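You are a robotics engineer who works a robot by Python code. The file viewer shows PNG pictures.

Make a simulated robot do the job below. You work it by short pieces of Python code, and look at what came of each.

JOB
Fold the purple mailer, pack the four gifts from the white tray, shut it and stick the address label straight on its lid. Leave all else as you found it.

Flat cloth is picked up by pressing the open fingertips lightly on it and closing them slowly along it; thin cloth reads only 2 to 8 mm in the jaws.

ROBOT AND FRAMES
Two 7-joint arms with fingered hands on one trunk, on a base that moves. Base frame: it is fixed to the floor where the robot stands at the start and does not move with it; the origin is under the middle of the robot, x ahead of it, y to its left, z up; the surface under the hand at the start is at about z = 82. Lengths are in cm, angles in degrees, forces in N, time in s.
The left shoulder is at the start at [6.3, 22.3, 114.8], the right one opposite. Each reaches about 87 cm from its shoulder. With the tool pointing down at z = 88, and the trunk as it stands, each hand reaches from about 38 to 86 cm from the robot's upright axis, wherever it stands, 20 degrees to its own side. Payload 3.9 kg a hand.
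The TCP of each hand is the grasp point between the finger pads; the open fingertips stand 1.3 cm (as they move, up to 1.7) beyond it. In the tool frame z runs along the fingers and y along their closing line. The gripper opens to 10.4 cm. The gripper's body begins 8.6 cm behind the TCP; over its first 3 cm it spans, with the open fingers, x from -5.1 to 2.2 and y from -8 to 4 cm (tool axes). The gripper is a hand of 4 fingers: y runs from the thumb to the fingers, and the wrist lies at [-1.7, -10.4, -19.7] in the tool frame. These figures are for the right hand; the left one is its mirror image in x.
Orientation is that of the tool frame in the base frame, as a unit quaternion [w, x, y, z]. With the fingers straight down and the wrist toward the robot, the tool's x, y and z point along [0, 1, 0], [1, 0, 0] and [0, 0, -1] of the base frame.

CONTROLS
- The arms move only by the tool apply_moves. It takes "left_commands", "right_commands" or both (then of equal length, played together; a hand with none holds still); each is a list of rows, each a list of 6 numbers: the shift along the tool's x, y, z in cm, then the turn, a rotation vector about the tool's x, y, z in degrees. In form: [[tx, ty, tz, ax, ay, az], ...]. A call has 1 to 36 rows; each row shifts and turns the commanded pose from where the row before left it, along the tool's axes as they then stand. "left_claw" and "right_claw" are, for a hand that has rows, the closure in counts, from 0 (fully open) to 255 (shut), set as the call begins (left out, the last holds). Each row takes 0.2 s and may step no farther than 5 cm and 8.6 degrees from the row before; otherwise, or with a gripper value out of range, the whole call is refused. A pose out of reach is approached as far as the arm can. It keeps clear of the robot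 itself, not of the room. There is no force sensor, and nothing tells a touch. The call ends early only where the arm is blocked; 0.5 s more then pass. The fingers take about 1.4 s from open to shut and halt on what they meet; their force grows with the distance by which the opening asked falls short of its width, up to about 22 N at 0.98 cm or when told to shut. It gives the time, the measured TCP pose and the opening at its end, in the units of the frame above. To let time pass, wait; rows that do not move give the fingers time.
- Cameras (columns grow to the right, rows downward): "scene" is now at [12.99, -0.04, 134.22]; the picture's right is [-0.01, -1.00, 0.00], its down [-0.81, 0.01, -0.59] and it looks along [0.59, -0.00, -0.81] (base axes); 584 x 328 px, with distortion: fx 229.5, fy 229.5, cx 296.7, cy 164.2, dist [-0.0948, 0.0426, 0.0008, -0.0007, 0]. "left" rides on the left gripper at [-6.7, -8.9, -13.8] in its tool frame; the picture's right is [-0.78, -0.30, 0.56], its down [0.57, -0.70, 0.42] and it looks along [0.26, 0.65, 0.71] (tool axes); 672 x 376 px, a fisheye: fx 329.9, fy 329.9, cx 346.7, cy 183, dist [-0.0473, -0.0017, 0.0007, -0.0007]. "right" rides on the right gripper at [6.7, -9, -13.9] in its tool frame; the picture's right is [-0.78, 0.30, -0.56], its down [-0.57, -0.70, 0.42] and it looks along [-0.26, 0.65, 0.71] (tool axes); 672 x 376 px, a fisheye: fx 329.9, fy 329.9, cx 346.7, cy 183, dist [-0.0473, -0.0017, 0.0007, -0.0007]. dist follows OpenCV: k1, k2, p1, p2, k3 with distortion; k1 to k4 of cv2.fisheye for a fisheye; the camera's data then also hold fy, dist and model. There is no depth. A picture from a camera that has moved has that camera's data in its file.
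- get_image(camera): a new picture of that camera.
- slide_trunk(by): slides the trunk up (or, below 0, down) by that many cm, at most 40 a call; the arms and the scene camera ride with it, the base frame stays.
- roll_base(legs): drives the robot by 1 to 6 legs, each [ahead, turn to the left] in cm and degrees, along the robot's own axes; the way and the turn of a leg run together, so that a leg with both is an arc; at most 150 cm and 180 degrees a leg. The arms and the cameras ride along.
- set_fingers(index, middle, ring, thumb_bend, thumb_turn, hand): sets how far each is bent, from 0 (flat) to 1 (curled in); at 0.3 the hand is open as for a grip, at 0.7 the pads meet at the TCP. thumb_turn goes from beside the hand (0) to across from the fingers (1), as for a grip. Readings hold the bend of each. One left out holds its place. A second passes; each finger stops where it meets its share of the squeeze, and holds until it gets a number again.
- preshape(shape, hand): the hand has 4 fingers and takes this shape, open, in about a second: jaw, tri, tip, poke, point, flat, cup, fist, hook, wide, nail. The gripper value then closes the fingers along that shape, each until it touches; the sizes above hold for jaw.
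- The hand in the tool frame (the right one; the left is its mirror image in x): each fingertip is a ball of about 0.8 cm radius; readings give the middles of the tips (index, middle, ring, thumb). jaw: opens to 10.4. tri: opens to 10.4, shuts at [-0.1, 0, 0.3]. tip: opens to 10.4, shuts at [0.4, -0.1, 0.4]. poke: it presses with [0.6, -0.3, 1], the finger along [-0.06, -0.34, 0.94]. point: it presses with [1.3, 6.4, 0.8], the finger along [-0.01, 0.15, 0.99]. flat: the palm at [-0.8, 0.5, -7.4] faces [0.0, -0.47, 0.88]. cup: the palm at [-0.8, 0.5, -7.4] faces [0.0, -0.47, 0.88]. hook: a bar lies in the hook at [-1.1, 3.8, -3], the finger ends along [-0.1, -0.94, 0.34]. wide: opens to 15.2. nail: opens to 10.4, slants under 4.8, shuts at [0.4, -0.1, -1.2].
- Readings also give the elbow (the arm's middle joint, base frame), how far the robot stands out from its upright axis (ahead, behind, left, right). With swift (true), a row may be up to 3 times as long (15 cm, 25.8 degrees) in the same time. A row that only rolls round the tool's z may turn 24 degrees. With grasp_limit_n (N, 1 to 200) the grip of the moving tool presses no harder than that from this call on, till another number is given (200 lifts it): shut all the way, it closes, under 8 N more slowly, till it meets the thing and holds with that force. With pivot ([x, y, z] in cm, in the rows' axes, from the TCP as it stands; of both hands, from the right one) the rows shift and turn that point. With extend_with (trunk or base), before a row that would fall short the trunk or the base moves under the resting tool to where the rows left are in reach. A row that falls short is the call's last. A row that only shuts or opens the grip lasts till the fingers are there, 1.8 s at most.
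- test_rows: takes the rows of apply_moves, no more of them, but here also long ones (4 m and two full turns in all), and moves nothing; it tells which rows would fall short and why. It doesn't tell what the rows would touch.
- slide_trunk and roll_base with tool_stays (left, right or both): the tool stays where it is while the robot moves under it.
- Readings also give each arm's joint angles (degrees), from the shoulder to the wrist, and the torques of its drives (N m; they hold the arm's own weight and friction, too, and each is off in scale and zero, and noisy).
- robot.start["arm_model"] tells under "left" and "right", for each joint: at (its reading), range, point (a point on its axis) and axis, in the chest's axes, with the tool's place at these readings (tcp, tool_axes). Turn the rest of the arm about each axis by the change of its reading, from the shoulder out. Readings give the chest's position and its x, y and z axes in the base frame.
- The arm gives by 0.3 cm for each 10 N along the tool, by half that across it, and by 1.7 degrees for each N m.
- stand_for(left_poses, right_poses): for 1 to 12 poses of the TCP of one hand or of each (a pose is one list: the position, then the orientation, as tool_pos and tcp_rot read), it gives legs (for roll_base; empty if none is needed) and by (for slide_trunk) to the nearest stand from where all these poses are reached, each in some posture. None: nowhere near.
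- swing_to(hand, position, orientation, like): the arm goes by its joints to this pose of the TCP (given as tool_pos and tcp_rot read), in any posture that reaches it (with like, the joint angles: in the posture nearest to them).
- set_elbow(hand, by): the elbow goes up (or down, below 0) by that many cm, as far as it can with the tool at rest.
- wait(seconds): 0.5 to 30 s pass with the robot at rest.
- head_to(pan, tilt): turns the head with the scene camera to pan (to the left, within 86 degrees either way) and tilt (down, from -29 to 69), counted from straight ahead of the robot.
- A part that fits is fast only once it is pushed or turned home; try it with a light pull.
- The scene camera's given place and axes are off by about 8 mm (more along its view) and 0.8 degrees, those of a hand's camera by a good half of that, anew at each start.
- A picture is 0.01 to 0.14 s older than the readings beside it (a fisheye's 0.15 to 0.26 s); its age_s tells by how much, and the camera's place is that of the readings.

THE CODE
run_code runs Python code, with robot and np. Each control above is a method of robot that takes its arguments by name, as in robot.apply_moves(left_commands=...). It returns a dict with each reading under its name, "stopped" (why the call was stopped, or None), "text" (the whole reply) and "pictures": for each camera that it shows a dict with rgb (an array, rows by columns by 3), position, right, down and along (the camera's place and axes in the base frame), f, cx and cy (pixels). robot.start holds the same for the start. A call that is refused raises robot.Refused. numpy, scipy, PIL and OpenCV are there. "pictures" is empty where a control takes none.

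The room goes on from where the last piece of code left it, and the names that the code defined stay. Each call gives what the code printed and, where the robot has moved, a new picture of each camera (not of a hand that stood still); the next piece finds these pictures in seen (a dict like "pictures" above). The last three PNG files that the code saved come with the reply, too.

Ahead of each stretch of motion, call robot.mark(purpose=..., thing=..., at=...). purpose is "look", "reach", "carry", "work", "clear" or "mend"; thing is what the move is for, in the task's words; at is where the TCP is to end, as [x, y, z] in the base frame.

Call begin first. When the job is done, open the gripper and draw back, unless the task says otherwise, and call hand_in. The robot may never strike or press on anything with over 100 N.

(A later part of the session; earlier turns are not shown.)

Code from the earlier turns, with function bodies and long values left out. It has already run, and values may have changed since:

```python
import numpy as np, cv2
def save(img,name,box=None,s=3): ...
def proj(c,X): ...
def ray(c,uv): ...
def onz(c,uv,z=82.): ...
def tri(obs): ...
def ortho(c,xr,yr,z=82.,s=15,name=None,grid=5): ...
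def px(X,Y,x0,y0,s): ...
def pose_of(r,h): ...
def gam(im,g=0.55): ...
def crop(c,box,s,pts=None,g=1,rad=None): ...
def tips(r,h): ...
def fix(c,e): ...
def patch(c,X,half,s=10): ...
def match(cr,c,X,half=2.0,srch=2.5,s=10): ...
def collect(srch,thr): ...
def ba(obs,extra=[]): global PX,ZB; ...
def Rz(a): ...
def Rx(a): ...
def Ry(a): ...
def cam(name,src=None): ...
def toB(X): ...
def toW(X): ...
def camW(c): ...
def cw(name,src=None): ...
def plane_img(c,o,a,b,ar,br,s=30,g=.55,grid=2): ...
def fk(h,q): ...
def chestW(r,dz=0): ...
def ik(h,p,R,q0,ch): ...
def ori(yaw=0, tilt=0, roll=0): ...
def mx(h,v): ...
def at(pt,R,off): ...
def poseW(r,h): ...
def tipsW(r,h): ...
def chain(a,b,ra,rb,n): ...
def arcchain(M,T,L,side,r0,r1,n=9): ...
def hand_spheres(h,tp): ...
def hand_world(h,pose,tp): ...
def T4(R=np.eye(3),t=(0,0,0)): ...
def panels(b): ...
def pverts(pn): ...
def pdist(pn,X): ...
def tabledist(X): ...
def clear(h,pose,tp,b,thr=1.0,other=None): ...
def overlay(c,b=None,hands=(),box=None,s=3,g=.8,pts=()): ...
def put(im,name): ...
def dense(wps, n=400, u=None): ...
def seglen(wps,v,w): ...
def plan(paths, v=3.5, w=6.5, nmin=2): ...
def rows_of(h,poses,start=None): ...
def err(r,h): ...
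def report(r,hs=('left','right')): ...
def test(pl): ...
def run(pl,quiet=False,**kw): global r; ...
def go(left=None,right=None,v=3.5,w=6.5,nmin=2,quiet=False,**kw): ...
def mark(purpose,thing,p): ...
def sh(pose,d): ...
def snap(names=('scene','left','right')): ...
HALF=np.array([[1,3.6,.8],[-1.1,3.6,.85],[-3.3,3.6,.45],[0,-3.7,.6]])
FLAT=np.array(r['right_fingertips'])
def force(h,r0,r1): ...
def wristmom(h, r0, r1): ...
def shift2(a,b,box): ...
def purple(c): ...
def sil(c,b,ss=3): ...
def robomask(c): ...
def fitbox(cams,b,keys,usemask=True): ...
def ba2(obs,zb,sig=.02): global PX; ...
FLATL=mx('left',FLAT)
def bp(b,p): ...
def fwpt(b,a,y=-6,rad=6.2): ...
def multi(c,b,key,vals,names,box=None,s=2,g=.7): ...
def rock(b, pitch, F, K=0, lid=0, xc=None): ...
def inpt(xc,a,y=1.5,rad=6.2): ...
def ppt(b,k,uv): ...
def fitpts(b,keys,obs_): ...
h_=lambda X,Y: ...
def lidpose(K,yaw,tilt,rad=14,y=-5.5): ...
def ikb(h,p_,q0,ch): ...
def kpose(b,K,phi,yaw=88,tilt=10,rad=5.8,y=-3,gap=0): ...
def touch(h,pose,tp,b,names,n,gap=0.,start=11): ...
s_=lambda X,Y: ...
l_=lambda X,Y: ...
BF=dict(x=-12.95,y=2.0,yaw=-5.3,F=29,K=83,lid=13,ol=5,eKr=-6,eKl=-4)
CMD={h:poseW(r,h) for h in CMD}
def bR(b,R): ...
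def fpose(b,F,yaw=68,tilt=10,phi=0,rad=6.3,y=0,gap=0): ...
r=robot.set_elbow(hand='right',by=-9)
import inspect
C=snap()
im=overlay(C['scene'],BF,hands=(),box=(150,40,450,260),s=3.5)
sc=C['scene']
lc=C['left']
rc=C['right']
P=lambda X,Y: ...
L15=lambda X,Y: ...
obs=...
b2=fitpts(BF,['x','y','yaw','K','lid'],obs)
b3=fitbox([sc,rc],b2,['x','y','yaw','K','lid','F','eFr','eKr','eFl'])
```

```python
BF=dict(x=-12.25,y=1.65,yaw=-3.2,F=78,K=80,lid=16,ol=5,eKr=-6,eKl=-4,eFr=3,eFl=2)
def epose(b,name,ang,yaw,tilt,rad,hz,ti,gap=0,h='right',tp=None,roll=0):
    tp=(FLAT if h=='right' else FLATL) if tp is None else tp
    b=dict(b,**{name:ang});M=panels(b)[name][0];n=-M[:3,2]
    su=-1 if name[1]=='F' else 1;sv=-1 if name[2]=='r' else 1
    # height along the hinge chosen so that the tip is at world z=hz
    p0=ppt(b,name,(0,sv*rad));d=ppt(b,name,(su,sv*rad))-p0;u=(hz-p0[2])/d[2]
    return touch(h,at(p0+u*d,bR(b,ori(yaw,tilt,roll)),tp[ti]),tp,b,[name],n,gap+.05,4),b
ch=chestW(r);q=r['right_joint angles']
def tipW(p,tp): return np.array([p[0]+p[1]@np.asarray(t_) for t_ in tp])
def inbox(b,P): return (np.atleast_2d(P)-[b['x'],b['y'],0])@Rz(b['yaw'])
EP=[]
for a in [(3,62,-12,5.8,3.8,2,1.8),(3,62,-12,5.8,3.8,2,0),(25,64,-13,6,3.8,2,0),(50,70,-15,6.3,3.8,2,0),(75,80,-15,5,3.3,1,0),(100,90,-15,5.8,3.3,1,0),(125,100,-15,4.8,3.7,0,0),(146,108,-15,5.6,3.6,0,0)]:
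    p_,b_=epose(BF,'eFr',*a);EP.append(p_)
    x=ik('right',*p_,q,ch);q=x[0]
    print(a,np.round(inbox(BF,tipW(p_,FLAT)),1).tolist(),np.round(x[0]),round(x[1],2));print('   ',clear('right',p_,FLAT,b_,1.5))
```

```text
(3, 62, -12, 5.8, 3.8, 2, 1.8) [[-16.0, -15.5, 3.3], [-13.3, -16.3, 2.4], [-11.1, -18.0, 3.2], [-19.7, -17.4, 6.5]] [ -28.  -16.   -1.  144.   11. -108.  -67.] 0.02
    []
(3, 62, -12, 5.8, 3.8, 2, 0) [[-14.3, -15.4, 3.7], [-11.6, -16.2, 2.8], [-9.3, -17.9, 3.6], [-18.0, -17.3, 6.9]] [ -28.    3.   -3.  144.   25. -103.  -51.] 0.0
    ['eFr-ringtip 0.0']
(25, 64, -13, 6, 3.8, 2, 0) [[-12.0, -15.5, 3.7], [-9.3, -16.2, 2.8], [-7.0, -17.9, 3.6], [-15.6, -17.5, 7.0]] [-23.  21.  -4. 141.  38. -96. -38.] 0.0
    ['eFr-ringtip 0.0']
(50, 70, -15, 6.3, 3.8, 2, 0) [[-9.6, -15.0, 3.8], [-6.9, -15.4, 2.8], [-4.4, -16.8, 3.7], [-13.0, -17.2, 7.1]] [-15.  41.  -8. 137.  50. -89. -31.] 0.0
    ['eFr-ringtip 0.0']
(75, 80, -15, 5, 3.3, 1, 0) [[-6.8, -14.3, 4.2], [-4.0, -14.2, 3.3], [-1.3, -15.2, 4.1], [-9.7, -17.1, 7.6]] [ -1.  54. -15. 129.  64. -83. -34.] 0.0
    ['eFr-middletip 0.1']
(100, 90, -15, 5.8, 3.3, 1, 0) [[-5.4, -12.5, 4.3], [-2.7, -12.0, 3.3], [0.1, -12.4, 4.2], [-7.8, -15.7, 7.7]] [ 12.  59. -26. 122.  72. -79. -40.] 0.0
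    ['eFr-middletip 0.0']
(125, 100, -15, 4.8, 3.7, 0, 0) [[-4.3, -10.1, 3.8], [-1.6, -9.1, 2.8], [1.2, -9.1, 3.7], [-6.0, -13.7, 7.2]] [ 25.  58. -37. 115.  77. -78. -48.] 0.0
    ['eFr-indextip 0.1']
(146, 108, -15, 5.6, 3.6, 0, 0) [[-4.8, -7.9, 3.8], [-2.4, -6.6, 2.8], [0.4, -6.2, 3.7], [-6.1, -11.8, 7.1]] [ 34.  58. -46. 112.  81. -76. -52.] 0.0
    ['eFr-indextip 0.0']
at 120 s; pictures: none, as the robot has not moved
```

```python
EP=[]
for a in [(3,70,-10,5.8,3.8,2,1.6),(25,68,-13,6,3.8,2,0),(50,72,-15,6.3,3.8,2,0),(75,80,-15,5,3.3,1,0),(100,90,-15,5.8,3.3,1,0),(125,100,-15,4.8,3.7,0,0),(146,108,-15,5.6,3.6,0,0)]:
    EP.append(epose(BF,'eFr',*a)[0])
B1=dict(BF,eFr=78);KP=[]
for a in [(-6,92,-15,5.6,3.8,0,1.6),(20,92,-15,5.8,3.8,0,0),(45,90,-15,6.2,3.8,0,0),(70,86,-15,5,3.3,1,0),(95,80,-15,5.6,3.3,1,0),(120,72,-15,4.8,3.7,2,0),(146,66,-15,5.6,3.6,2,0)]:
    p_,b_=epose(B1,'eKr',*a);KP.append(p_)
    x=ik('right',*p_,q,ch);q=x[0]
    print(a,np.round(inbox(BF,tipW(p_,FLAT)),1).tolist(),np.round(x[0]),round(x[1],2));print('   ',clear('right',p_,FLAT,b_,1.5))
def hp(b,pt,yaw,tilt,off,roll=0): return at(bp(b,pt),bR(b,ori(yaw,tilt,roll)),off)
ret=[hp(BF,(0.5,-13.5,3.6),100,-15,FLAT[1]),hp(BF,(4.5,-22,4),94,-15,FLAT[1])]
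pl=plan({'right':EP+ret},v=2.5,w=6);print(test(pl))
pl2=plan({'right':EP+ret+[hp(BF,(13.5,-22,3.5),92,-15,FLAT[1])]+KP},v=4,w=8);print(test(pl2))
```

```text
(-6, 92, -15, 5.6, 3.8, 0, 1.6) [[13.2, -17.3, 3.1], [15.9, -16.6, 2.1], [18.7, -17.0, 3.0], [10.9, -20.6, 6.5]] [ 49.  50. -47.  69.  89. -76. -67.] 0.0
    ['eKr-thumbtip 0.7', 'table-middletip 1.4']
(20, 92, -15, 5.8, 3.8, 0, 0) [[7.5, -17.9, 3.7], [10.2, -17.2, 2.7], [13.0, -17.6, 3.6], [5.2, -21.2, 7.0]] [ 41.  62. -48.  89.  91. -72. -59.] 0.0
    ['eKr-indextip 0.1']
(45, 90, -15, 6.2, 3.8, 0, 0) [[4.8, -17.1, 3.7], [7.6, -16.6, 2.7], [10.4, -17.1, 3.6], [2.4, -20.4, 7.1]] [ 38.  67. -48.  98.  91. -68. -53.] 0.0
    ['eKr-indextip 0.0']
(70, 86, -15, 5, 3.3, 1, 0) [[1.5, -15.6, 4.2], [4.3, -15.3, 3.2], [7.1, -15.9, 4.1], [-1.1, -18.7, 7.5]] [ 34.  72. -48. 110.  88. -63. -43.] 0.0
    ['eKr-indextip 0.1']
(95, 80, -15, 5.6, 3.3, 1, 0) [[0.0, -12.5, 4.3], [2.8, -12.5, 3.3], [5.5, -13.4, 4.2], [-2.9, -15.3, 7.6]] [ 32.  73. -49. 118.  81. -61. -29.] 0.0
    ['eFr-index 0.7', 'eKr-middletip 0.1']
(120, 72, -15, 4.8, 3.7, 2, 0) [[-1.3, -8.8, 3.8], [1.5, -9.2, 2.9], [4.0, -10.5, 3.8], [-4.6, -11.2, 7.2]] [ 28.  70. -49. 124.  69. -61. -11.] 0.0
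    ['eFr-thumb -1.0', 'eKr-ringtip 0.1']
(146, 66, -15, 5.6, 3.6, 2, 0) [[-0.4, -5.7, 3.8], [2.4, -6.4, 2.8], [4.7, -7.9, 3.7], [-3.9, -7.7, 7.2]] [ 28.  65. -50. 124.  61. -64.  -0.] 0.0
    ['eFr-thumb 0.3', 'eKr-ringtip 0.1']
23 rows: every row is in reach
right fingertips at the last pose, as now bent (base frame): [[36.4, -56.5, 87.1], [39.3, -56.2, 86.3], [42.0, -57.3, 87.0], [33.5, -59.3, 90.3]]
{'stopped': None, 'text': 'every row is in reach\nright fingertips at the last pose, as now bent (base frame): [[36.4, -56.5, 87.1], [39.3, -56.2, 86.3], [42.0, -57.3, 87.0], [33.5, -59.3, 90.3]]', 'every row is in reach': '', 'right fingertips at the last pose, as now bent (base frame)': [[36.4, -56.5, 87.1], [39.3, -56.2, 86.3], [42.0, -57.3, 87.0], [33.5, -59.3, 90.3]], 'pictures': {}}
31 rows: every row is in reach
right fingertips at the last pose, as now bent (base frame): [[38.3, -39.4, 85.9], [41.0, -40.6, 85.1], [42.8, -42.8, 85.8], [34.4, -40.6, 89.0]]
{'stopped': None, 'text': 'every row is in reach\nright fingertips at the last pose, as now bent (base frame): [[38.3, -39.4, 85.9], [41.0, -40.6, 85.1], [42.8, -42.8, 85.8], [34.4, -40.6, 89.0]]', 'every row is in reach': '', 'right fingertips at the last pose, as now bent (base frame)': [[38.3, -39.4, 85.9], [41.0, -40.6, 85.1], [42.8, -42.8, 85.8], [34.4, -40.6, 89.0]], 'pictures': {}}
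at 120 s; pictures: scene
```

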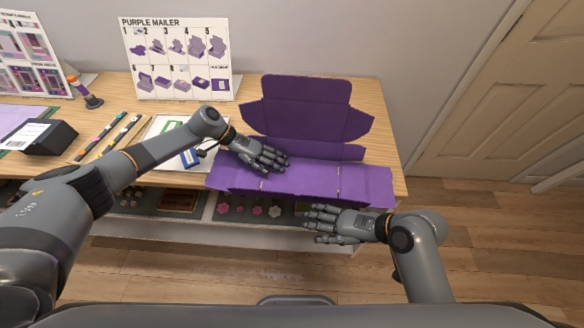

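```python
mark('work','right front ear of the purple mailer',EP[-1][0])
r0=r
r=go(right=EP,v=2.5,w=6)
print(force('right',r0,r))
C1=snap()
mark('reach','right back ear of the purple mailer',ret[-1][0])
r=go(right=ret,v=3,w=6)
C=snap()
put(np.vstack([overlay(C1['scene'],dict(BF,eFr=146),box=(220,100,440,260),s=4),overlay(C['scene'],B1,box=(220,100,440,260),s=4)]),'a.png')
put(np.vstack([overlay(C1['right'],dict(BF,eFr=146),s=1.5),overlay(C['right'],B1,s=1.5)]),'b.png')
```

```text
right tcp [-13.64 -15.28   3.81] err [-0.25 -0.13 -0.11] [-0.2  0.1  0.1] w 0.01 bend [0.0, 0.01, 0.0, 0.7, 0.0]
   tips [[-17.69, -6.25, 3.67], [-15.2, -5.06, 2.51], [-12.52, -4.59, 3.55], [-19.33, -9.86, 6.95]]
   q [17.6, 31.1, -20.8, 109.6, 58.6, -101.4, -61.1] tq [11.56, 4.92, 6.96, 6.97, -0.02, 0.37, 0.13] elb [-42. -34.  17.]
[ -0.7   4.4 -15.6]
right tcp [ -9.99 -30.73   5.29] err [-0.05  0.25  0.16] [ 0.1  0.  -0.2] w 0.01 bend [0.0, 0.02, 0.0, 0.7, 0.0]
   tips [[-11.68, -20.98, 5.2], [-8.87, -20.61, 3.91], [-6.25, -20.65, 5.09], [-14.17, -24.08, 8.45]]
   q [15.7, 39.9, -4.6, 99.2, 64.5, -101.2, -67.2] tq [12.76, 9.58, 8.11, 6.0, -0.18, 0.04, 0.08] elb [-43. -39.  20.]
at 126 s; pictures: scene, right, a.png, b.png
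```

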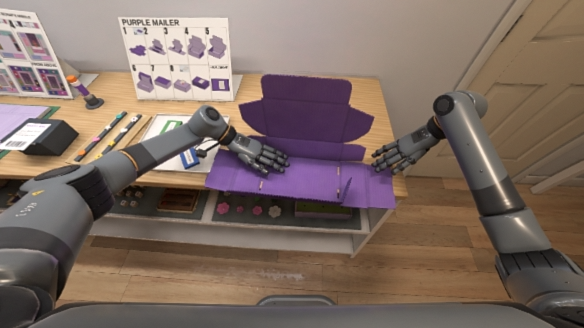

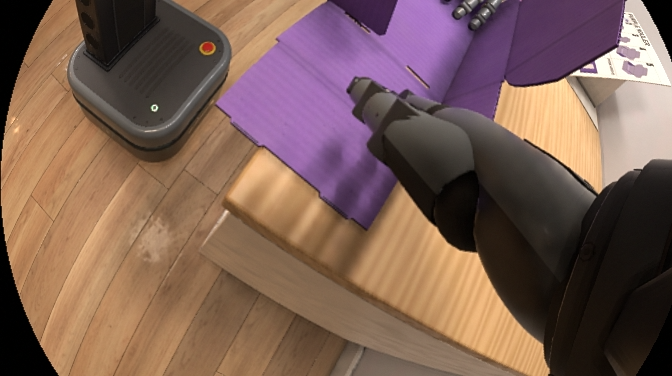

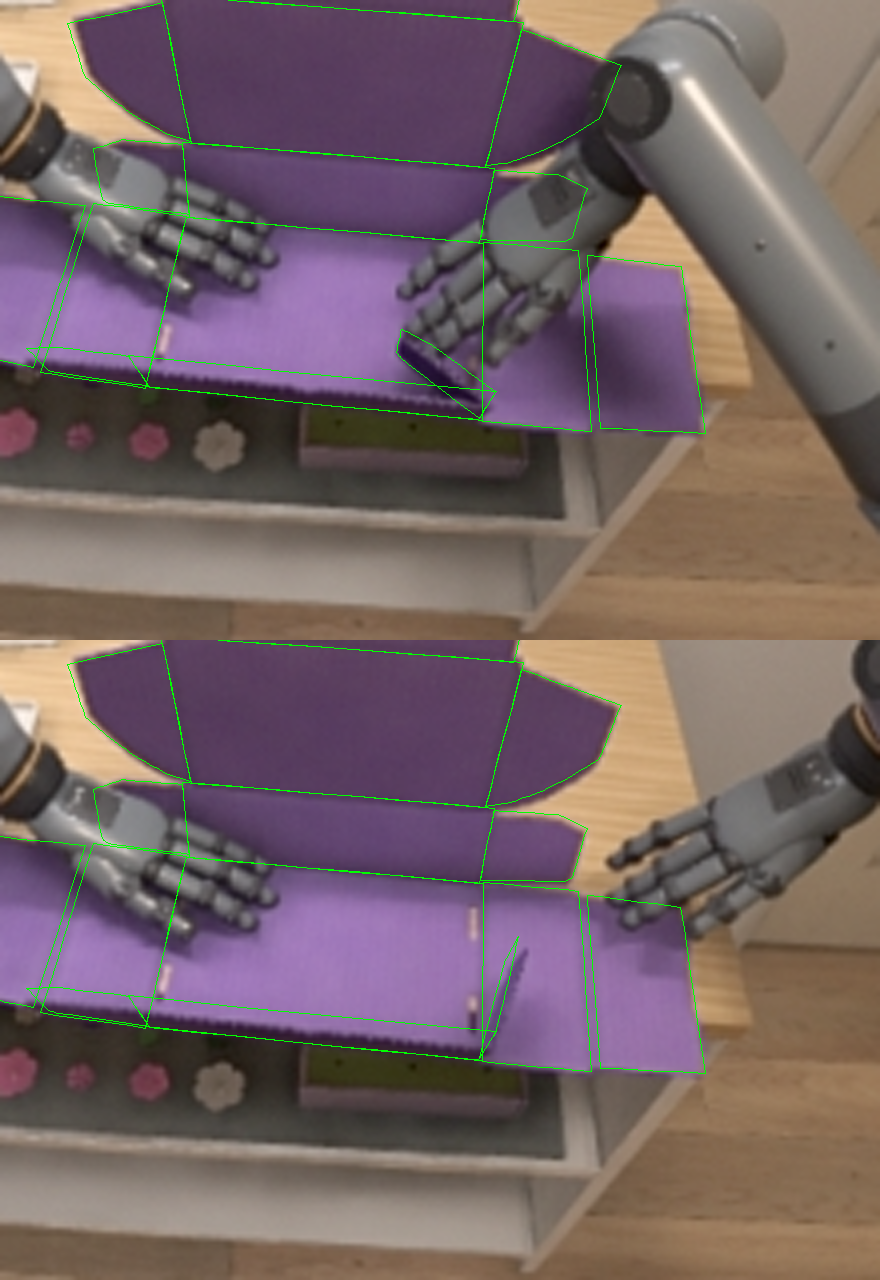

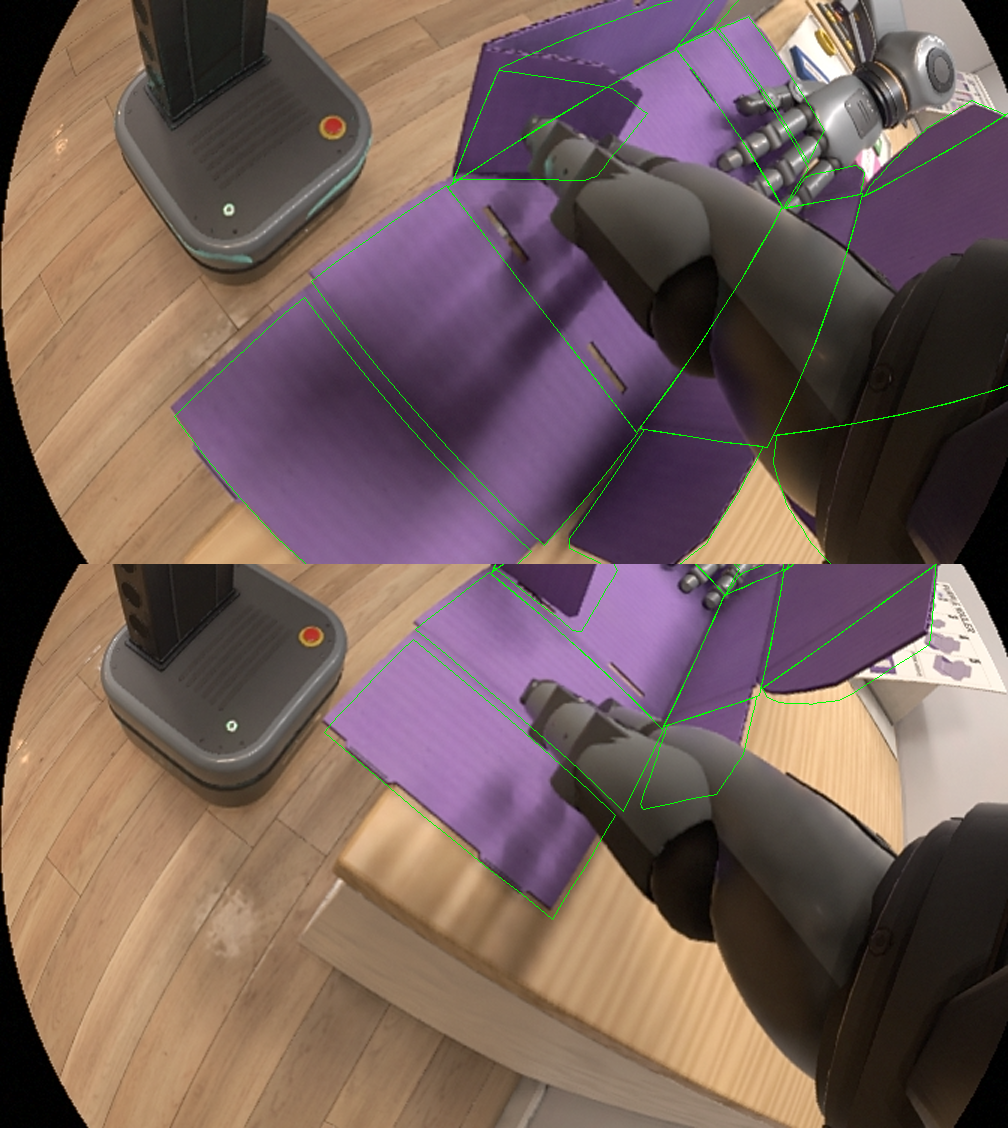

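```python
C=snap()
b3=fitbox([C['scene'],C['right']],dict(BF,eFr=73,F=73),['x','y','yaw','K','lid','F','eFr','eKr']);print(b3)
put(np.vstack([overlay(C['scene'],b3,box=(190,100,440,230),s=4),crop(C['scene'],(190,100,440,230),4,g=.8)]),'a.png')
put(np.vstack([overlay(C['left'],b3,s=1.5),overlay(C['right'],b3,s=1.5)]),'b.png')
```

```text
{'x': -12.65, 'y': 2.04, 'yaw': -3.21, 'F': 117.37, 'K': 81.62, 'lid': 12.43, 'ol': 5, 'eKr': -6.97, 'eKl': -4, 'eFr': 73.0, 'eFl': 2}
at 126 s; pictures: a.png, b.png
```

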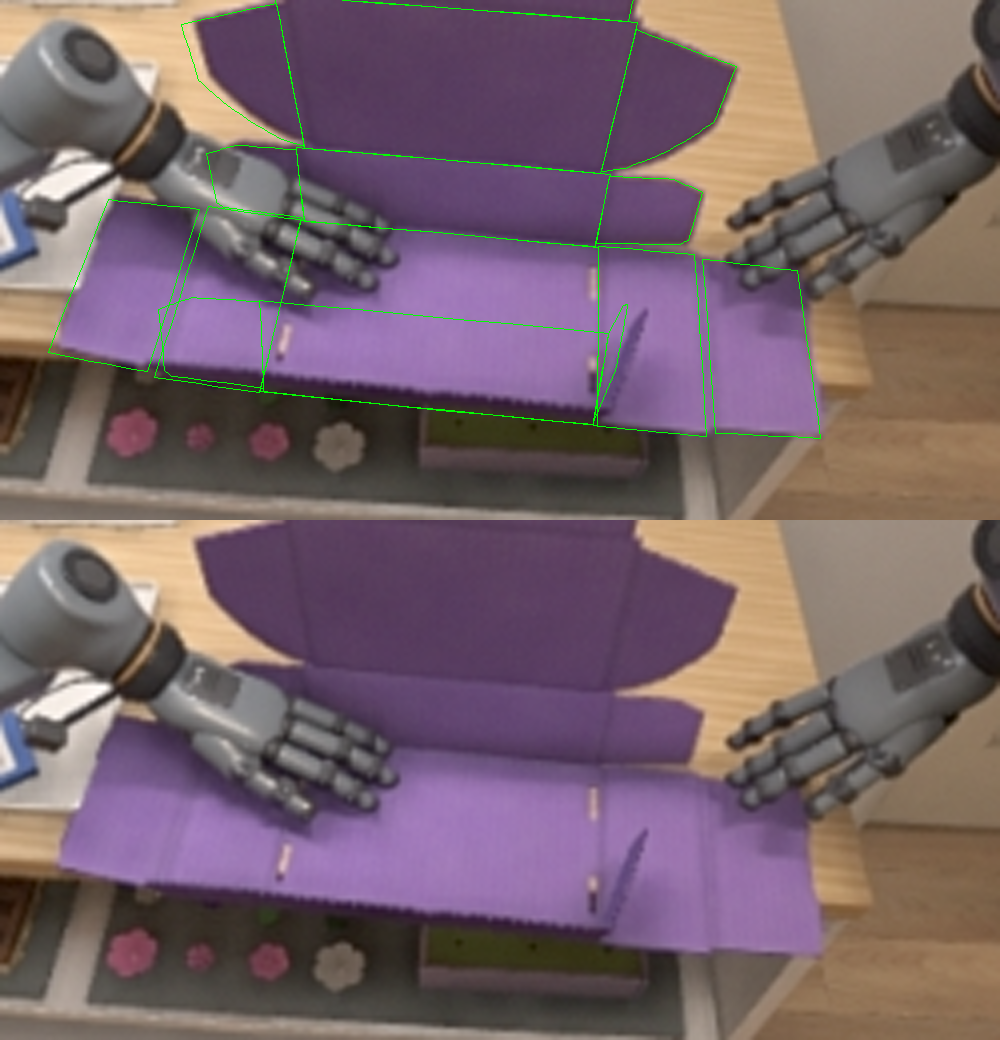

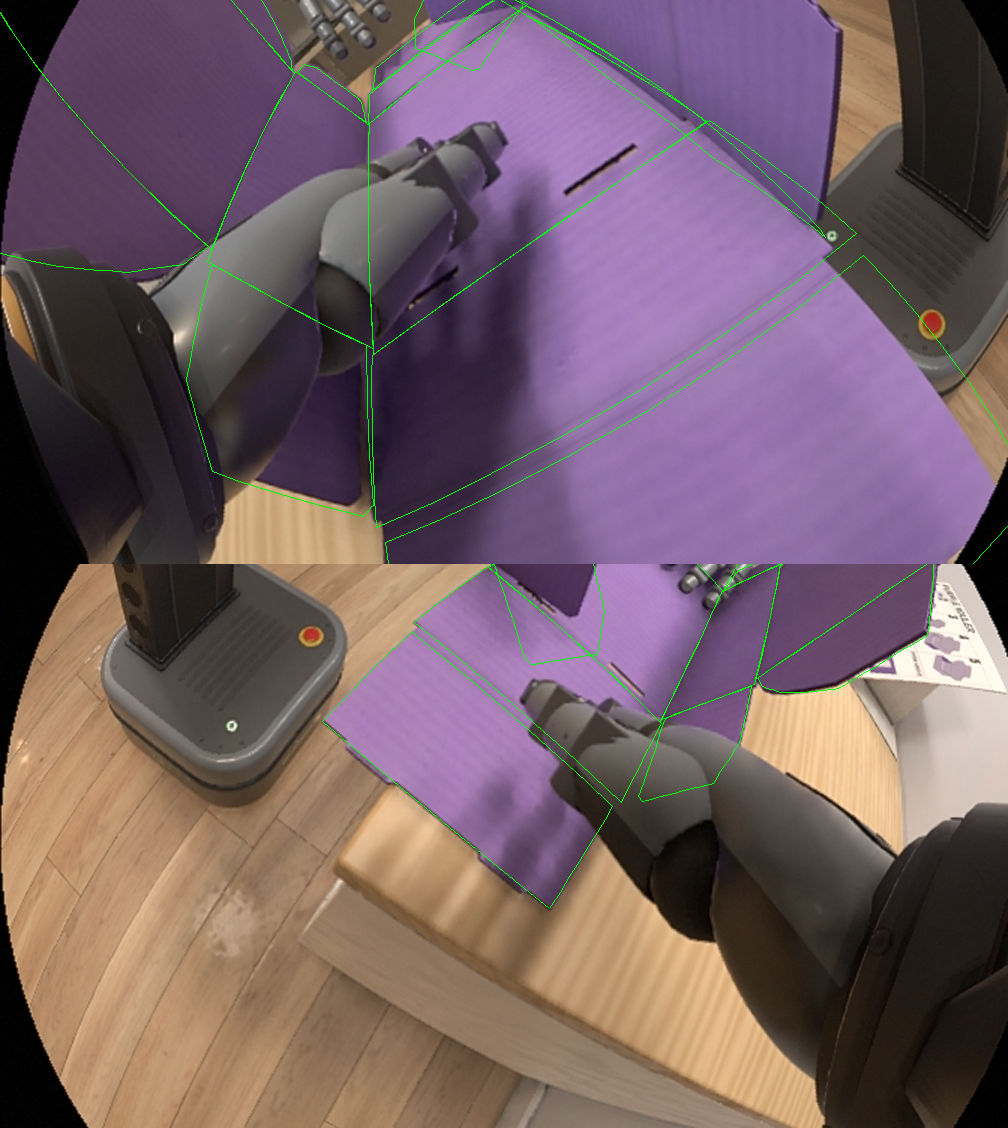

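```python
P=lambda X,Y:px(X,Y,190,100,4)
BF.update(x=-12.4,y=1.8,yaw=-3.1,K=81,lid=14)
b4=fitpts(dict(BF,F=70,eFr=72),['F','eFr'],[(C['scene'],'F',(-7.8,-12.1),P(608,412)),(C['scene'],'eFr',(-6.1,-7.6),P(647,311)),(C['scene'],'F',(-7.8,0),P(420,393)),(C['right'],'eFr',(-.8,-7.6),L15(578,52))])
BF=b4
q=r['right_joint angles'];ch=chestW(r);KP=[]
for a in [(-6,90,-15,5.6,4.5,0,1.6),(20,90,-18,5.8,4.2,0,0),(45,88,-20,6.2,4.2,0,0),(70,86,-22,4.8,3.6,1,0),(95,84,-24,5.2,3.6,1,0),(120,80,-25,4.8,4.1,2,0),(140,76,-25,5.6,4.1,2,0),(152,74,-25,5.8,4.1,2,0)]:
    p_,b_=epose(BF,'eKr',*a);KP.append(p_)
    x=ik('right',*p_,q,ch);q=x[0]
    print(a,np.round(inbox(BF,tipW(p_,FLAT)),1).tolist(),np.round(x[0]),round(x[1],2));print('   ',clear('right',p_,FLAT,b_,1.5))
```

```text
{'F': 68.38, 'eFr': 73.11} res [1.2 0.3 1.4 0.3]
(-6, 90, -15, 5.6, 4.5, 0, 1.6) [[13.2, -17.3, 3.9], [16.0, -16.7, 2.9], [18.8, -17.2, 3.8], [10.8, -20.5, 7.2]] [ 40.  41. -27.  71.  72. -87. -66.] 0.0
    ['eKr-thumbtip 1.0']
(20, 90, -18, 5.8, 4.2, 0, 0) [[7.5, -17.9, 4.1], [10.2, -17.4, 3.1], [13.0, -17.8, 4.0], [5.1, -20.9, 7.6]] [ 34.  56. -35.  92.  80. -81. -55.] 0.0
    ['eKr-indextip 0.1']
(45, 88, -20, 6.2, 4.2, 0, 0) [[4.8, -17.1, 4.1], [7.6, -16.8, 3.1], [10.4, -17.3, 4.0], [2.4, -20.0, 7.7]] [ 34.  63. -41. 101.  81. -76. -46.] 0.0
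    ['eKr-indextip 0.1']
(70, 86, -22, 4.8, 3.6, 1, 0) [[1.8, -15.5, 4.5], [4.6, -15.3, 3.5], [7.3, -15.9, 4.5], [-0.8, -18.2, 8.3]] [ 34.  68. -45. 111.  80. -73. -37.] 0.0
    ['eKr-indextip 0.1']
(95, 84, -24, 5.2, 3.6, 1, 0) [[0.5, -12.6, 4.6], [3.2, -12.5, 3.6], [6.0, -13.1, 4.6], [-2.2, -15.0, 8.5]] [ 38.  68. -51. 116.  77. -73. -27.] 0.0
    ['eFr-thumbtip 0.6', 'eKr-middletip 0.1']
(120, 80, -25, 4.8, 4.1, 2, 0) [[-1.5, -9.5, 4.2], [1.3, -9.7, 3.2], [4.0, -10.5, 4.2], [-4.3, -11.7, 8.1]] [ 40.  67. -55. 121.  73. -72. -16.] 0.0
    ['eFr-thumb -0.1', 'eKr-ringtip 0.0']
(140, 76, -25, 5.6, 4.1, 2, 0) [[-1.1, -7.1, 4.3], [1.7, -7.4, 3.2], [4.3, -8.4, 4.2], [-4.0, -9.0, 8.2]] [ 43.  65. -59. 121.  71. -72.  -8.] 0.0
    ['eFr-thumb 1.5', 'eKr-ringtip 0.0']
(152, 74, -25, 5.8, 4.1, 2, 0) [[-0.2, -5.9, 4.3], [2.5, -6.3, 3.3], [5.1, -7.4, 4.2], [-3.2, -7.8, 8.2]] [ 46.  64. -61. 120.  71. -71.  -4.] 0.0
    ['eKr-ringtip 0.1']
at 126 s; pictures: none, as the robot has not moved
```

```python
def oriS(yaw,tilt,bank): # bank about the heading; + lowers the side to the right of the heading
    return Rz(yaw)@Rx(bank)@ori(0,tilt)
def epose(b,name,ang,yaw,tilt,rad,hz,ti,gap=0,bank=0,h='right',tp=None):
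    tp=(FLAT if h=='right' else FLATL) if tp is None else tp
    b=dict(b,**{name:ang});M=panels(b)[name][0];n=-M[:3,2]
    su=-1 if name[1]=='F' else 1;sv=-1 if name[2]=='r' else 1
    p0=ppt(b,name,(0,sv*rad));d=ppt(b,name,(su,sv*rad))-p0;u=(hz-p0[2])/d[2]
    p=touch(h,at(p0+u*d,bR(b,oriS(yaw,tilt,bank)),tp[ti]),tp,b,[name],n,gap+.05,4)
    return p,b
q=r['right_joint angles'];KP=[]
for a in [(-6,90,-15,5.6,4.8,0,1.6,0),(20,90,-18,5.8,4.2,0,0,0),(45,88,-20,6.2,4.2,0,0,4),(70,86,-22,4.8,3.0,1,0,8),(95,84,-24,5.4,2.5,1,0,14),(120,80,-24,5.0,2.4,2,0,18),(138,76,-24,5.8,2.3,2,0,18),(149,74,-24,6.0,2.3,2,0,18)]:
    p_,b_=epose(BF,'eKr',*a);KP.append(p_)
    x=ik('right',*p_,q,ch);q=x[0]
    print(a,np.round(inbox(BF,tipW(p_,FLAT)),1).tolist(),np.round(x[0]),round(x[1],2));print('   ',clear('right',p_,FLAT,b_,1.3))
print(np.round(inbox(BF,tipsW(r,'right')),1))
```

```text
(-6, 90, -15, 5.6, 4.8, 0, 1.6, 0) [[13.3, -17.3, 4.2], [16.0, -16.7, 3.2], [18.8, -17.2, 4.1], [10.9, -20.5, 7.5]] [ 41.  41. -27.  71.  72. -87. -65.] 0.0
    ['eKr-thumbtip 1.3']
(20, 90, -18, 5.8, 4.2, 0, 0, 0) [[7.5, -17.9, 4.1], [10.2, -17.4, 3.1], [13.0, -17.8, 4.0], [5.1, -20.9, 7.6]] [ 34.  56. -35.  92.  80. -81. -55.] 0.0
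    ['eKr-indextip 0.1']
(45, 88, -20, 6.2, 4.2, 0, 0, 4) [[4.8, -17.1, 4.1], [7.5, -16.8, 2.9], [10.4, -17.3, 3.6], [2.6, -20.0, 7.9]] [ 37.  62. -43.  97.  85. -79. -47.] 0.0
    ['eKr-indextip 0.1']
(70, 86, -22, 4.8, 3.0, 1, 0, 8) [[1.8, -15.5, 4.3], [4.4, -15.3, 2.9], [7.3, -15.8, 3.5], [-0.2, -18.2, 8.3]] [ 41.  66. -50. 102.  89. -77. -40.] 0.0
    ['eKr-indextip 0.1']
(95, 84, -24, 5.4, 2.5, 1, 0, 14) [[0.4, -12.6, 4.2], [2.9, -12.5, 2.5], [5.8, -13.1, 2.8], [-1.2, -15.1, 8.5]] [ 49.  63. -59. 101.  94. -78. -34.] 0.0
    ['eKr-middletip 0.0', 'dr-palm 1.0']
(120, 80, -24, 5.0, 2.4, 2, 0, 18) [[-1.6, -9.5, 4.3], [0.7, -9.5, 2.4], [3.5, -10.4, 2.5], [-3.2, -11.9, 8.6]] [ 51.  63. -63. 104.  98. -76. -27.] 0.0
    ['eFr-thumb 0.5', 'eKr-ringtip 0.1', 'dr-wrist 0.4']
(138, 76, -24, 5.8, 2.3, 2, 0, 18) [[-1.3, -7.1, 4.2], [1.0, -7.4, 2.4], [3.8, -8.4, 2.4], [-3.0, -9.5, 8.6]] [ 53.  62. -66. 105.  97. -73. -20.] 0.0
    ['eKr-ringtip 0.1', 'dr-wrist 0.1']
(149, 74, -24, 6.0, 2.3, 2, 0, 18) [[-0.6, -6.0, 4.2], [1.7, -6.3, 2.4], [4.5, -7.4, 2.4], [-2.4, -8.3, 8.6]] [ 55.  61. -68. 104.  97. -71. -18.] 0.0
    ['eKr-ringtip 0.0', 'dr-wrist -0.3']
[[  2.  -22.7   5.2]
 [  4.7 -22.2   3.9]
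 [  7.4 -22.1   5.1]
 [ -0.4 -25.9   8.5]]
at 126 s; pictures: none, as the robot has not moved
```

```python
q=r['right_joint angles'];KP=[]
for a in [(-6,90,-15,5.6,4.8,0,1.6,0),(20,90,-18,5.8,4.2,0,0,0),(45,87,-20,6.2,4.2,0,0,4),(70,83,-22,4.8,3.0,1,0,8),(95,79,-24,5.2,2.5,1,0,13),(120,74,-25,4.8,2.5,2,0,16),(138,68,-25,5.8,2.4,2,0,16),(149,65,-25,6.0,2.4,2,0,16)]:
    p_,b_=epose(BF,'eKr',*a);KP.append(p_)
    x=ik('right',*p_,q,ch);q=x[0]
    print(a,np.round(inbox(BF,tipW(p_,FLAT)),1).tolist(),np.round(x[0]),round(x[1],2));print('   ',clear('right',p_,FLAT,b_,1.6))
pre=[hp(BF,(14.5,-22,3.8),91,-15,FLAT[1])]
B2=dict(BF,eKr=76)
ret=[hp(BF,(0.8,-9.5,3.2),70,-25,FLAT[1],),hp(BF,(1.5,-15,4.5),76,-22,FLAT[1]),hp(BF,(0,-21,5),80,-18,FLAT[1])]
for p_ in pre+ret: print(clear('right',p_,FLAT,B2 if p_ is not pre[0] else BF,1.6))
```

```text
(-6, 90, -15, 5.6, 4.8, 0, 1.6, 0) [[13.3, -17.3, 4.2], [16.0, -16.7, 3.2], [18.8, -17.2, 4.1], [10.9, -20.5, 7.5]] [ 41.  41. -27.  71.  72. -87. -65.] 0.0
    ['eKr-thumbtip 1.3']
(20, 90, -18, 5.8, 4.2, 0, 0, 0) [[7.5, -17.9, 4.1], [10.2, -17.4, 3.1], [13.0, -17.8, 4.0], [5.1, -20.9, 7.6]] [ 34.  56. -35.  92.  80. -81. -55.] 0.0
    ['eKr-indextip 0.1']
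(45, 87, -20, 6.2, 4.2, 0, 0, 4) [[4.8, -17.1, 4.1], [7.5, -16.8, 2.9], [10.4, -17.4, 3.6], [2.6, -19.9, 7.9]] [ 37.  62. -43.  97.  85. -78. -46.] 0.0
    ['eKr-indextip 0.1']
(70, 83, -22, 4.8, 3.0, 1, 0, 8) [[1.9, -15.5, 4.3], [4.5, -15.4, 2.9], [7.3, -16.1, 3.4], [-0.3, -18.1, 8.3]] [ 40.  66. -49. 104.  88. -77. -37.] 0.0
    ['eKr-indextip 0.0']
(95, 79, -24, 5.2, 2.5, 1, 0, 13) [[0.6, -12.4, 4.1], [3.1, -12.5, 2.5], [5.9, -13.4, 2.8], [-1.3, -14.8, 8.4]] [ 46.  65. -56. 104.  92. -77. -28.] 0.0
    ['base-middletip 1.6', 'eFr-thumbtip 1.2', 'eKr-middletip 0.0', 'dr-palm 1.5', 'or-middletip 1.6']
(120, 74, -25, 4.8, 2.5, 2, 0, 16) [[-1.4, -9.0, 4.2], [1.0, -9.4, 2.4], [3.7, -10.5, 2.6], [-3.3, -11.2, 8.6]] [ 48.  65. -61. 108.  93. -74. -18.] 0.0
    ['base-middletip 1.5', 'eFr-thumb 0.6', 'eKr-ringtip 0.1', 'dr-wrist 1.4']
(138, 68, -25, 5.8, 2.4, 2, 0, 16) [[-1.1, -6.4, 4.1], [1.2, -7.0, 2.4], [3.8, -8.4, 2.5], [-3.3, -8.4, 8.5]] [ 50.  64. -63. 111.  91. -71.  -9.] 0.0
    ['base-middletip 1.4', 'eKr-ringtip 0.0']
(149, 65, -25, 6.0, 2.4, 2, 0, 16) [[-0.3, -5.2, 4.1], [1.9, -5.9, 2.4], [4.5, -7.4, 2.5], [-2.5, -7.1, 8.5]] [ 52.  63. -65. 110.  91. -69.  -4.] 0.0
    ['base-middletip 1.4', 'eKr-ringtip 0.1']
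[]
['eFr-thumb 0.3', 'eKr-ring 0.2']
['eFr-indextip 0.2', 'eKr-middletip 0.3']
[]
at 126 s; pictures: none, as the robot has not moved
```

```python
ret=[at(bp(BF,(0.9,-9.8,2.8)),bR(BF,oriS(72,-25,15)),FLAT[1]),at(bp(BF,(1.8,-15,3.6)),bR(BF,oriS(76,-23,10)),FLAT[1]),hp(BF,(-1,-21,5),72,-12,FLAT[1])]
for p_ in ret: print(clear('right',p_,FLAT,B2,1.6))
pl=plan({'right':pre+KP+ret},v=2.8,w=6);t_=test(pl)
if 'every row' in t_['text']:
    mark('work','right back ear of the purple mailer',KP[-1][0])
    r=go(right=pre+KP,v=2.6,w=6)
    C1=snap()
    mark('reach','right side wall of the purple mailer',ret[-1][0])
    r=go(right=ret,v=3,w=6)
    C=snap()
    put(np.vstack([overlay(C1['scene'],dict(BF,eKr=149),box=(220,100,440,260),s=4),overlay(C['scene'],B2,box=(220,100,440,260),s=4)]),'a.png')
    put(np.vstack([overlay(C1['left'],dict(BF,eKr=149),s=1.5),overlay(C['right'],B2,s=1.5)]),'b.png')
```

```text
['eFr-thumb 0.5', 'eKr-ring -0.8']
['eFr-indextip 0.6', 'eKr-middletip 0.4']
[]
22 rows: every row is in reach
right fingertips at the last pose, as now bent (base frame): [[31.5, -53.2, 88.0], [33.9, -54.3, 86.8], [36.3, -55.8, 88.0], [27.6, -54.7, 91.1]]
right tcp [-15.68 -12.91   5.58] err [0.05 0.   0.11] [-0.3 -0.2  0. ] w 0.01 bend [0.0, 0.01, 0.0, 0.7, 0.0]
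   tips [[-12.93, -3.3, 4.34], [-10.87, -4.21, 2.45], [-8.14, -5.64, 2.58], [-15.35, -4.99, 8.54]]
   q [24.0, 36.8, -28.0, 108.1, 64.6, -99.5, -10.7] tq [13.04, 5.33, 8.92, 6.35, -0.14, 0.59, -0.02] elb [-39. -36.  20.]
right tcp [-19.72 -28.29   5.58] err [-0.41  0.16 -0.  ] [-0.2 -0.1  0.2] w 0.01 bend [0.0, 0.03, 0.0, 0.7, 0.0]
   tips [[-17.79, -18.43, 5.81], [-15.09, -19.26, 4.65], [-12.53, -20.33, 5.84], [-21.24, -20.73, 9.05]]
   q [-8.6, 52.2, -1.6, 125.9, 68.6, -83.2, -38.5] tq [7.14, 9.43, 8.37, 5.1, -0.26, 0.45, 0.16] elb [-54. -45.  22.]
at 132 s; pictures: scene, right, a.png, b.png
```

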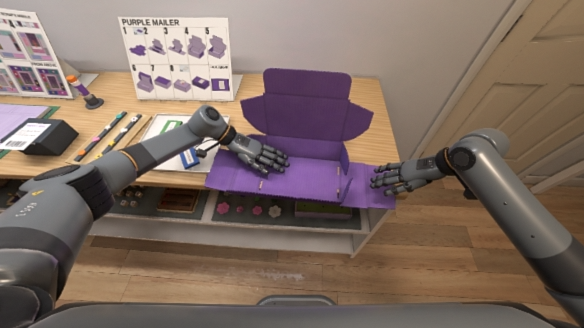

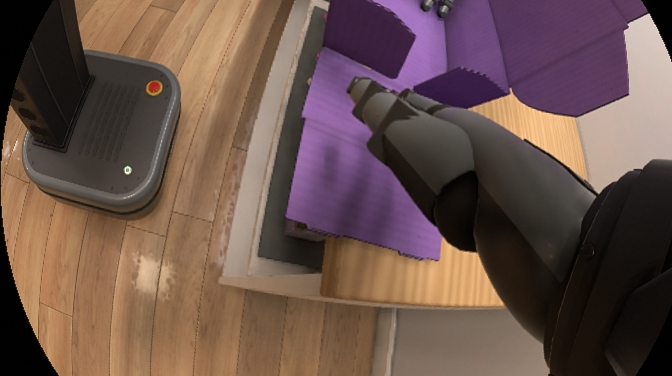

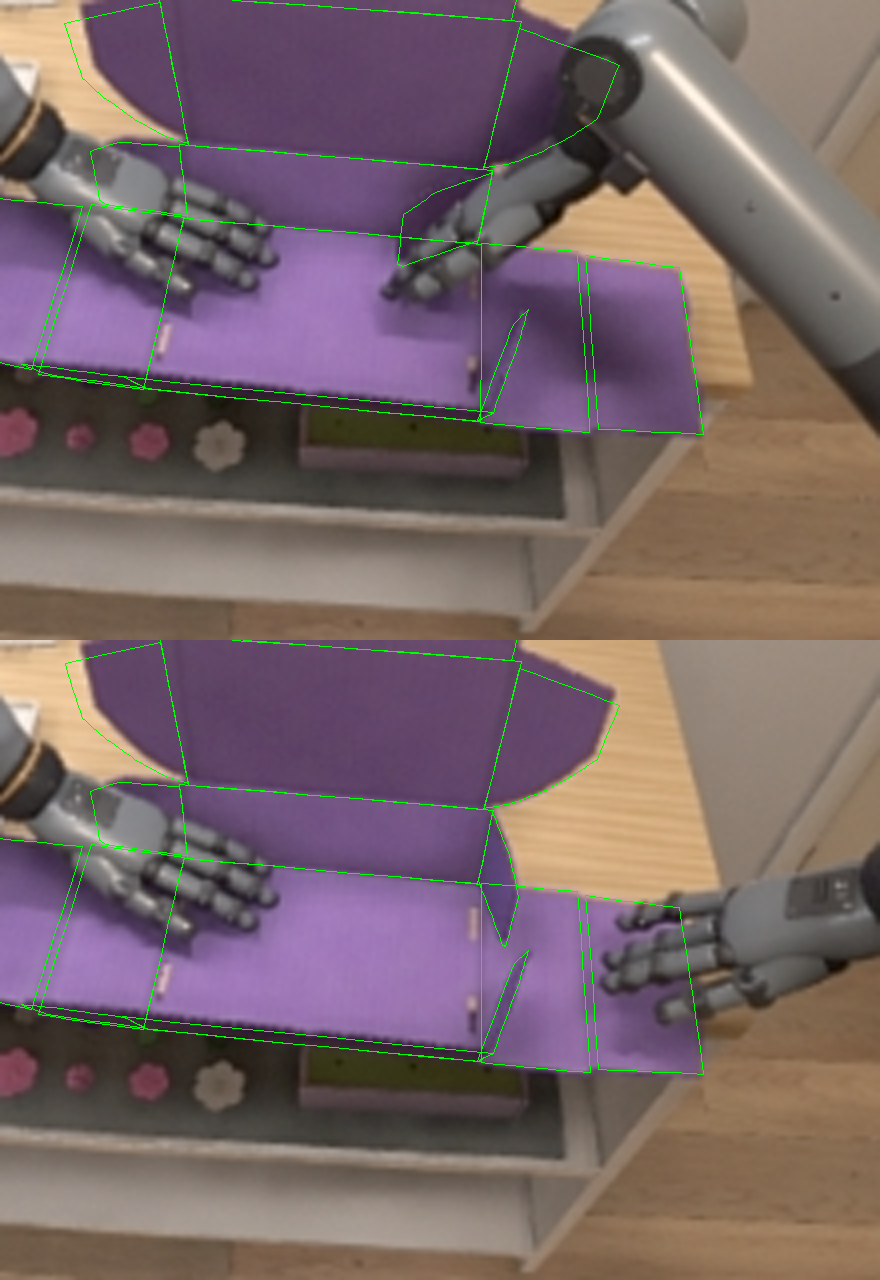

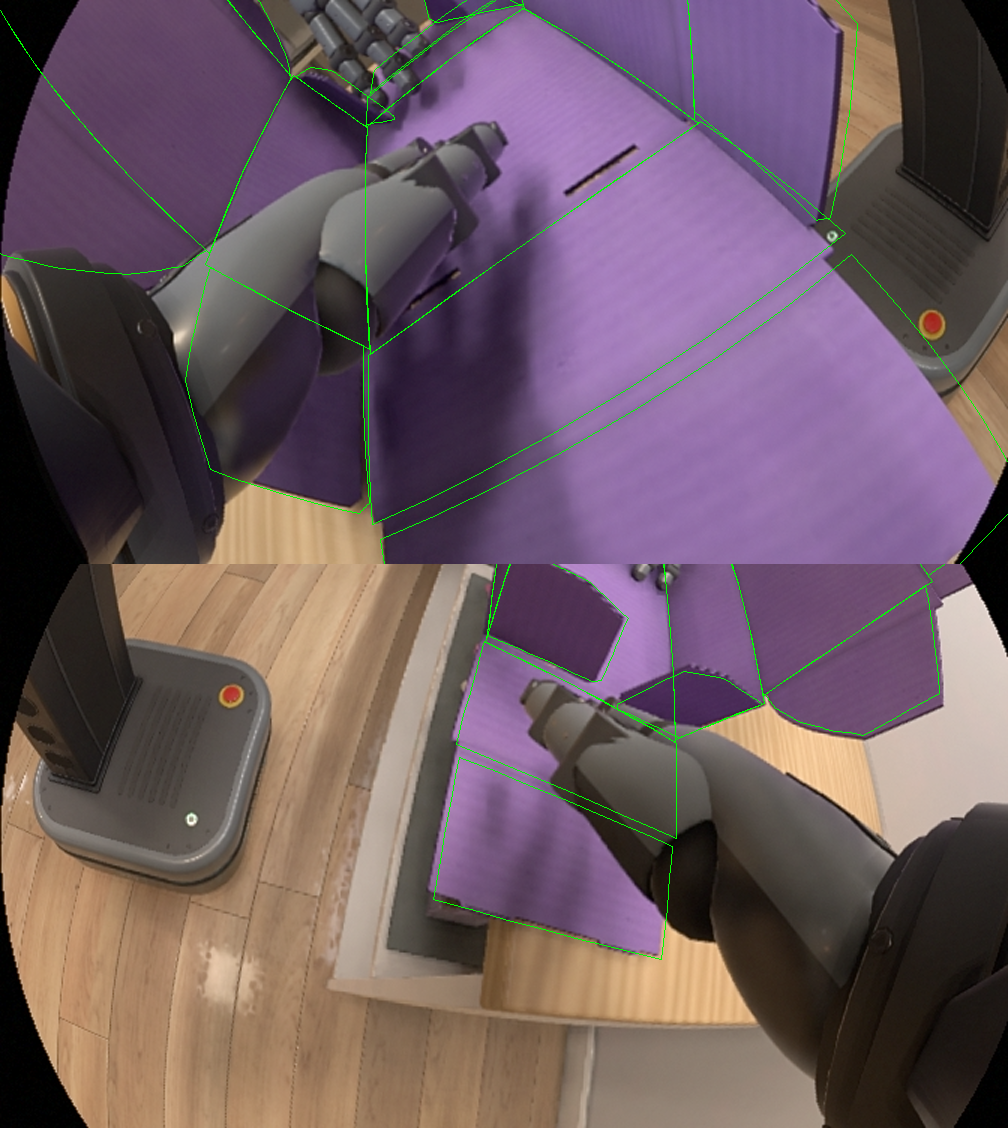

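```python
b3=fitbox([C['scene'],C['right']],B2,['x','y','yaw','K','lid','eKr']);print(b3)
BF=dict(B2,x=-12.45,y=1.85,yaw=-3.2,K=79,lid=14)
def jaw(c,h='right'):
    f=c/255;a=np.array([[1.2,5.9,.3],[-1.1,6,.4],[-3.5,6,0],[0,-6,.1]]);b_=np.array([[.7,.8,.4],[-1.1,.8,.4],[-3,.8,0],[0,-.9,.3]])
    o=a*(1-f)+b_*f;o[:,2]+=.6*f*(1-f)
    if h=='left':o[:,0]*=-1
    return o
print(jaw(120),HALF)
def onpanel(b,name,u,v,off): # point off the outer face
    M=panels(b)[name][0];return ppt(b,name,(u,v))-off*M[:3,2]
q=r['right_joint angles'];ch=chestW(r)
def chk(p_,tp,b_,lab='',h='right',thr=1.0):
    global q
    x=ik(h,*p_,q,ch);q=x[0]
    print(lab,np.round(inbox(b_,tipW(p_,tp)),1).tolist(),np.round(x[0]).astype(int).tolist(),round(x[1],2),clear(h,p_,tp,b_,thr))
A0=[hp(BF,(-8.5,-23.5,3.5),55,2,FLAT[2]),hp(BF,(-9.8,-24,0.5),48,8,FLAT[2]),hp(BF,(-9.2,-24,-2.0),46,10,FLAT[2]),hp(BF,(-5.2,-23.6,-2.0),46,10,FLAT[2])]
for p_ in A0: chk(p_,FLAT,BF)
A1=[]
for o,i,X,yaw,tilt,rr in [(15,5,-4.8,48,10,3),(30,10,-3,56,12,3),(45,15,-0.5,68,16,3),(60,20,1.5,78,20,3),(75,24,2.6,85,24,3.2),(85,28,2.8,88,26,3.2)]:
    b_=dict(BF,**{'or':o,'ir':i});M=panels(b_)['ir'][0]
    p_=touch('right',at(ppt(b_,'ir',(X,-rr)),bR(BF,ori(yaw,tilt)),FLAT[2]),FLAT,b_,['ir','or'],-M[:3,2],.05,4);A1.append(p_);chk(p_,FLAT,b_,(o,i))
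chk(A1[-1],jaw(0),dict(BF,**{'or':70,'ir':10}),'jaw')
```

```text
{'x': -12.7, 'y': 1.98, 'yaw': -3.45, 'F': 68.38, 'K': 76.02, 'lid': 12.18, 'ol': 5, 'eKr': 76.63, 'eKl': -4, 'eFr': 73.11, 'eFl': 2}
[[ 0.96470588  3.5         0.49653979]
 [-1.1         3.55294118  0.54948097]
 [-3.26470588  3.55294118  0.14948097]
 [ 0.         -3.6         0.34359862]] [[ 1.    3.6   0.8 ]
 [-1.1   3.6   0.85]
 [-3.3   3.6   0.45]
 [ 0.   -3.7   0.6 ]]
 [[-13.1, -20.4, 3.6], [-10.4, -21.3, 2.8], [-8.5, -23.5, 3.5], [-17.4, -22.4, 5.8]] [-41, 20, 9, 141, 55, -75, -49] 0.0 []
 [[-14.0, -20.3, 0.6], [-11.4, -21.5, -0.1], [-9.8, -24.0, 0.5], [-18.6, -22.0, 2.4]] [-46, 6, 9, 137, 53, -70, -61] 0.0 []
 [[-13.2, -20.2, -2.0], [-10.7, -21.5, -2.6], [-9.2, -24.0, -2.0], [-18.0, -21.7, -0.3]] [-45, 4, 8, 132, 54, -65, -64] 0.0 []
 [[-9.2, -19.8, -2.0], [-6.7, -21.1, -2.6], [-5.2, -23.6, -2.0], [-14.0, -21.3, -0.3]] [-38, 8, 7, 129, 52, -65, -58] 0.0 ['ir-ring -0.6']
(15, 5) [[-9.0, -20.5, 1.5], [-6.3, -21.7, 0.9], [-4.8, -24.2, 1.5], [-13.7, -22.2, 3.2]] [-37, 10, 10, 133, 55, -70, -56] 0.0 ['or-indextip 0.3', 'ir-ring 0.0']
(30, 10) [[-7.6, -20.9, 4.2], [-4.9, -21.7, 3.6], [-3.0, -23.9, 4.2], [-12.1, -23.2, 5.7]] [-30, 18, 14, 130, 66, -75, -57] 0.0 ['or-indextip 0.8', 'ir-indextip 0.0']
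(45, 15) [[-5.7, -20.2, 7.5], [-2.8, -20.3, 7.0], [-0.5, -22.2, 7.5], [-9.6, -23.5, 8.7]] [-21, 31, 13, 122, 82, -77, -61] 0.0 ['ir-indextip 0.0']
(60, 20) [[-3.9, -18.2, 10.2], [-1.1, -17.8, 9.7], [1.5, -19.3, 10.1], [-7.2, -22.2, 11.0]] [-11, 41, 8, 114, 94, -77, -65] 0.0 ['ir-middletip 0.0']
(75, 24) [[-2.9, -15.6, 11.9], [-0.1, -14.9, 11.5], [2.6, -16.0, 11.9], [-5.7, -20.1, 12.5]] [-3, 45, 2, 108, 102, -77, -69] 0.0 ['ir-middletip 0.0']
(85, 28) [[-2.7, -13.4, 12.4], [0.0, -12.5, 12.0], [2.8, -13.6, 12.3], [-5.3, -18.0, 12.8]] [1, 46, -2, 106, 105, -76, -71] 0.0 ['ir-middletip 0.1']
jaw [[-2.4, -15.6, 8.3], [-0.1, -15.5, 8.3], [2.3, -15.8, 8.6], [-1.6, -26.4, 3.3]] [1, 47, -3, 106, 106, -75, -71] 0.0 ['eFr-indextip 0.8', 'or-middletip 0.0', 'ir-middle -0.6']
at 132 s; pictures: none, as the robot has not moved
```

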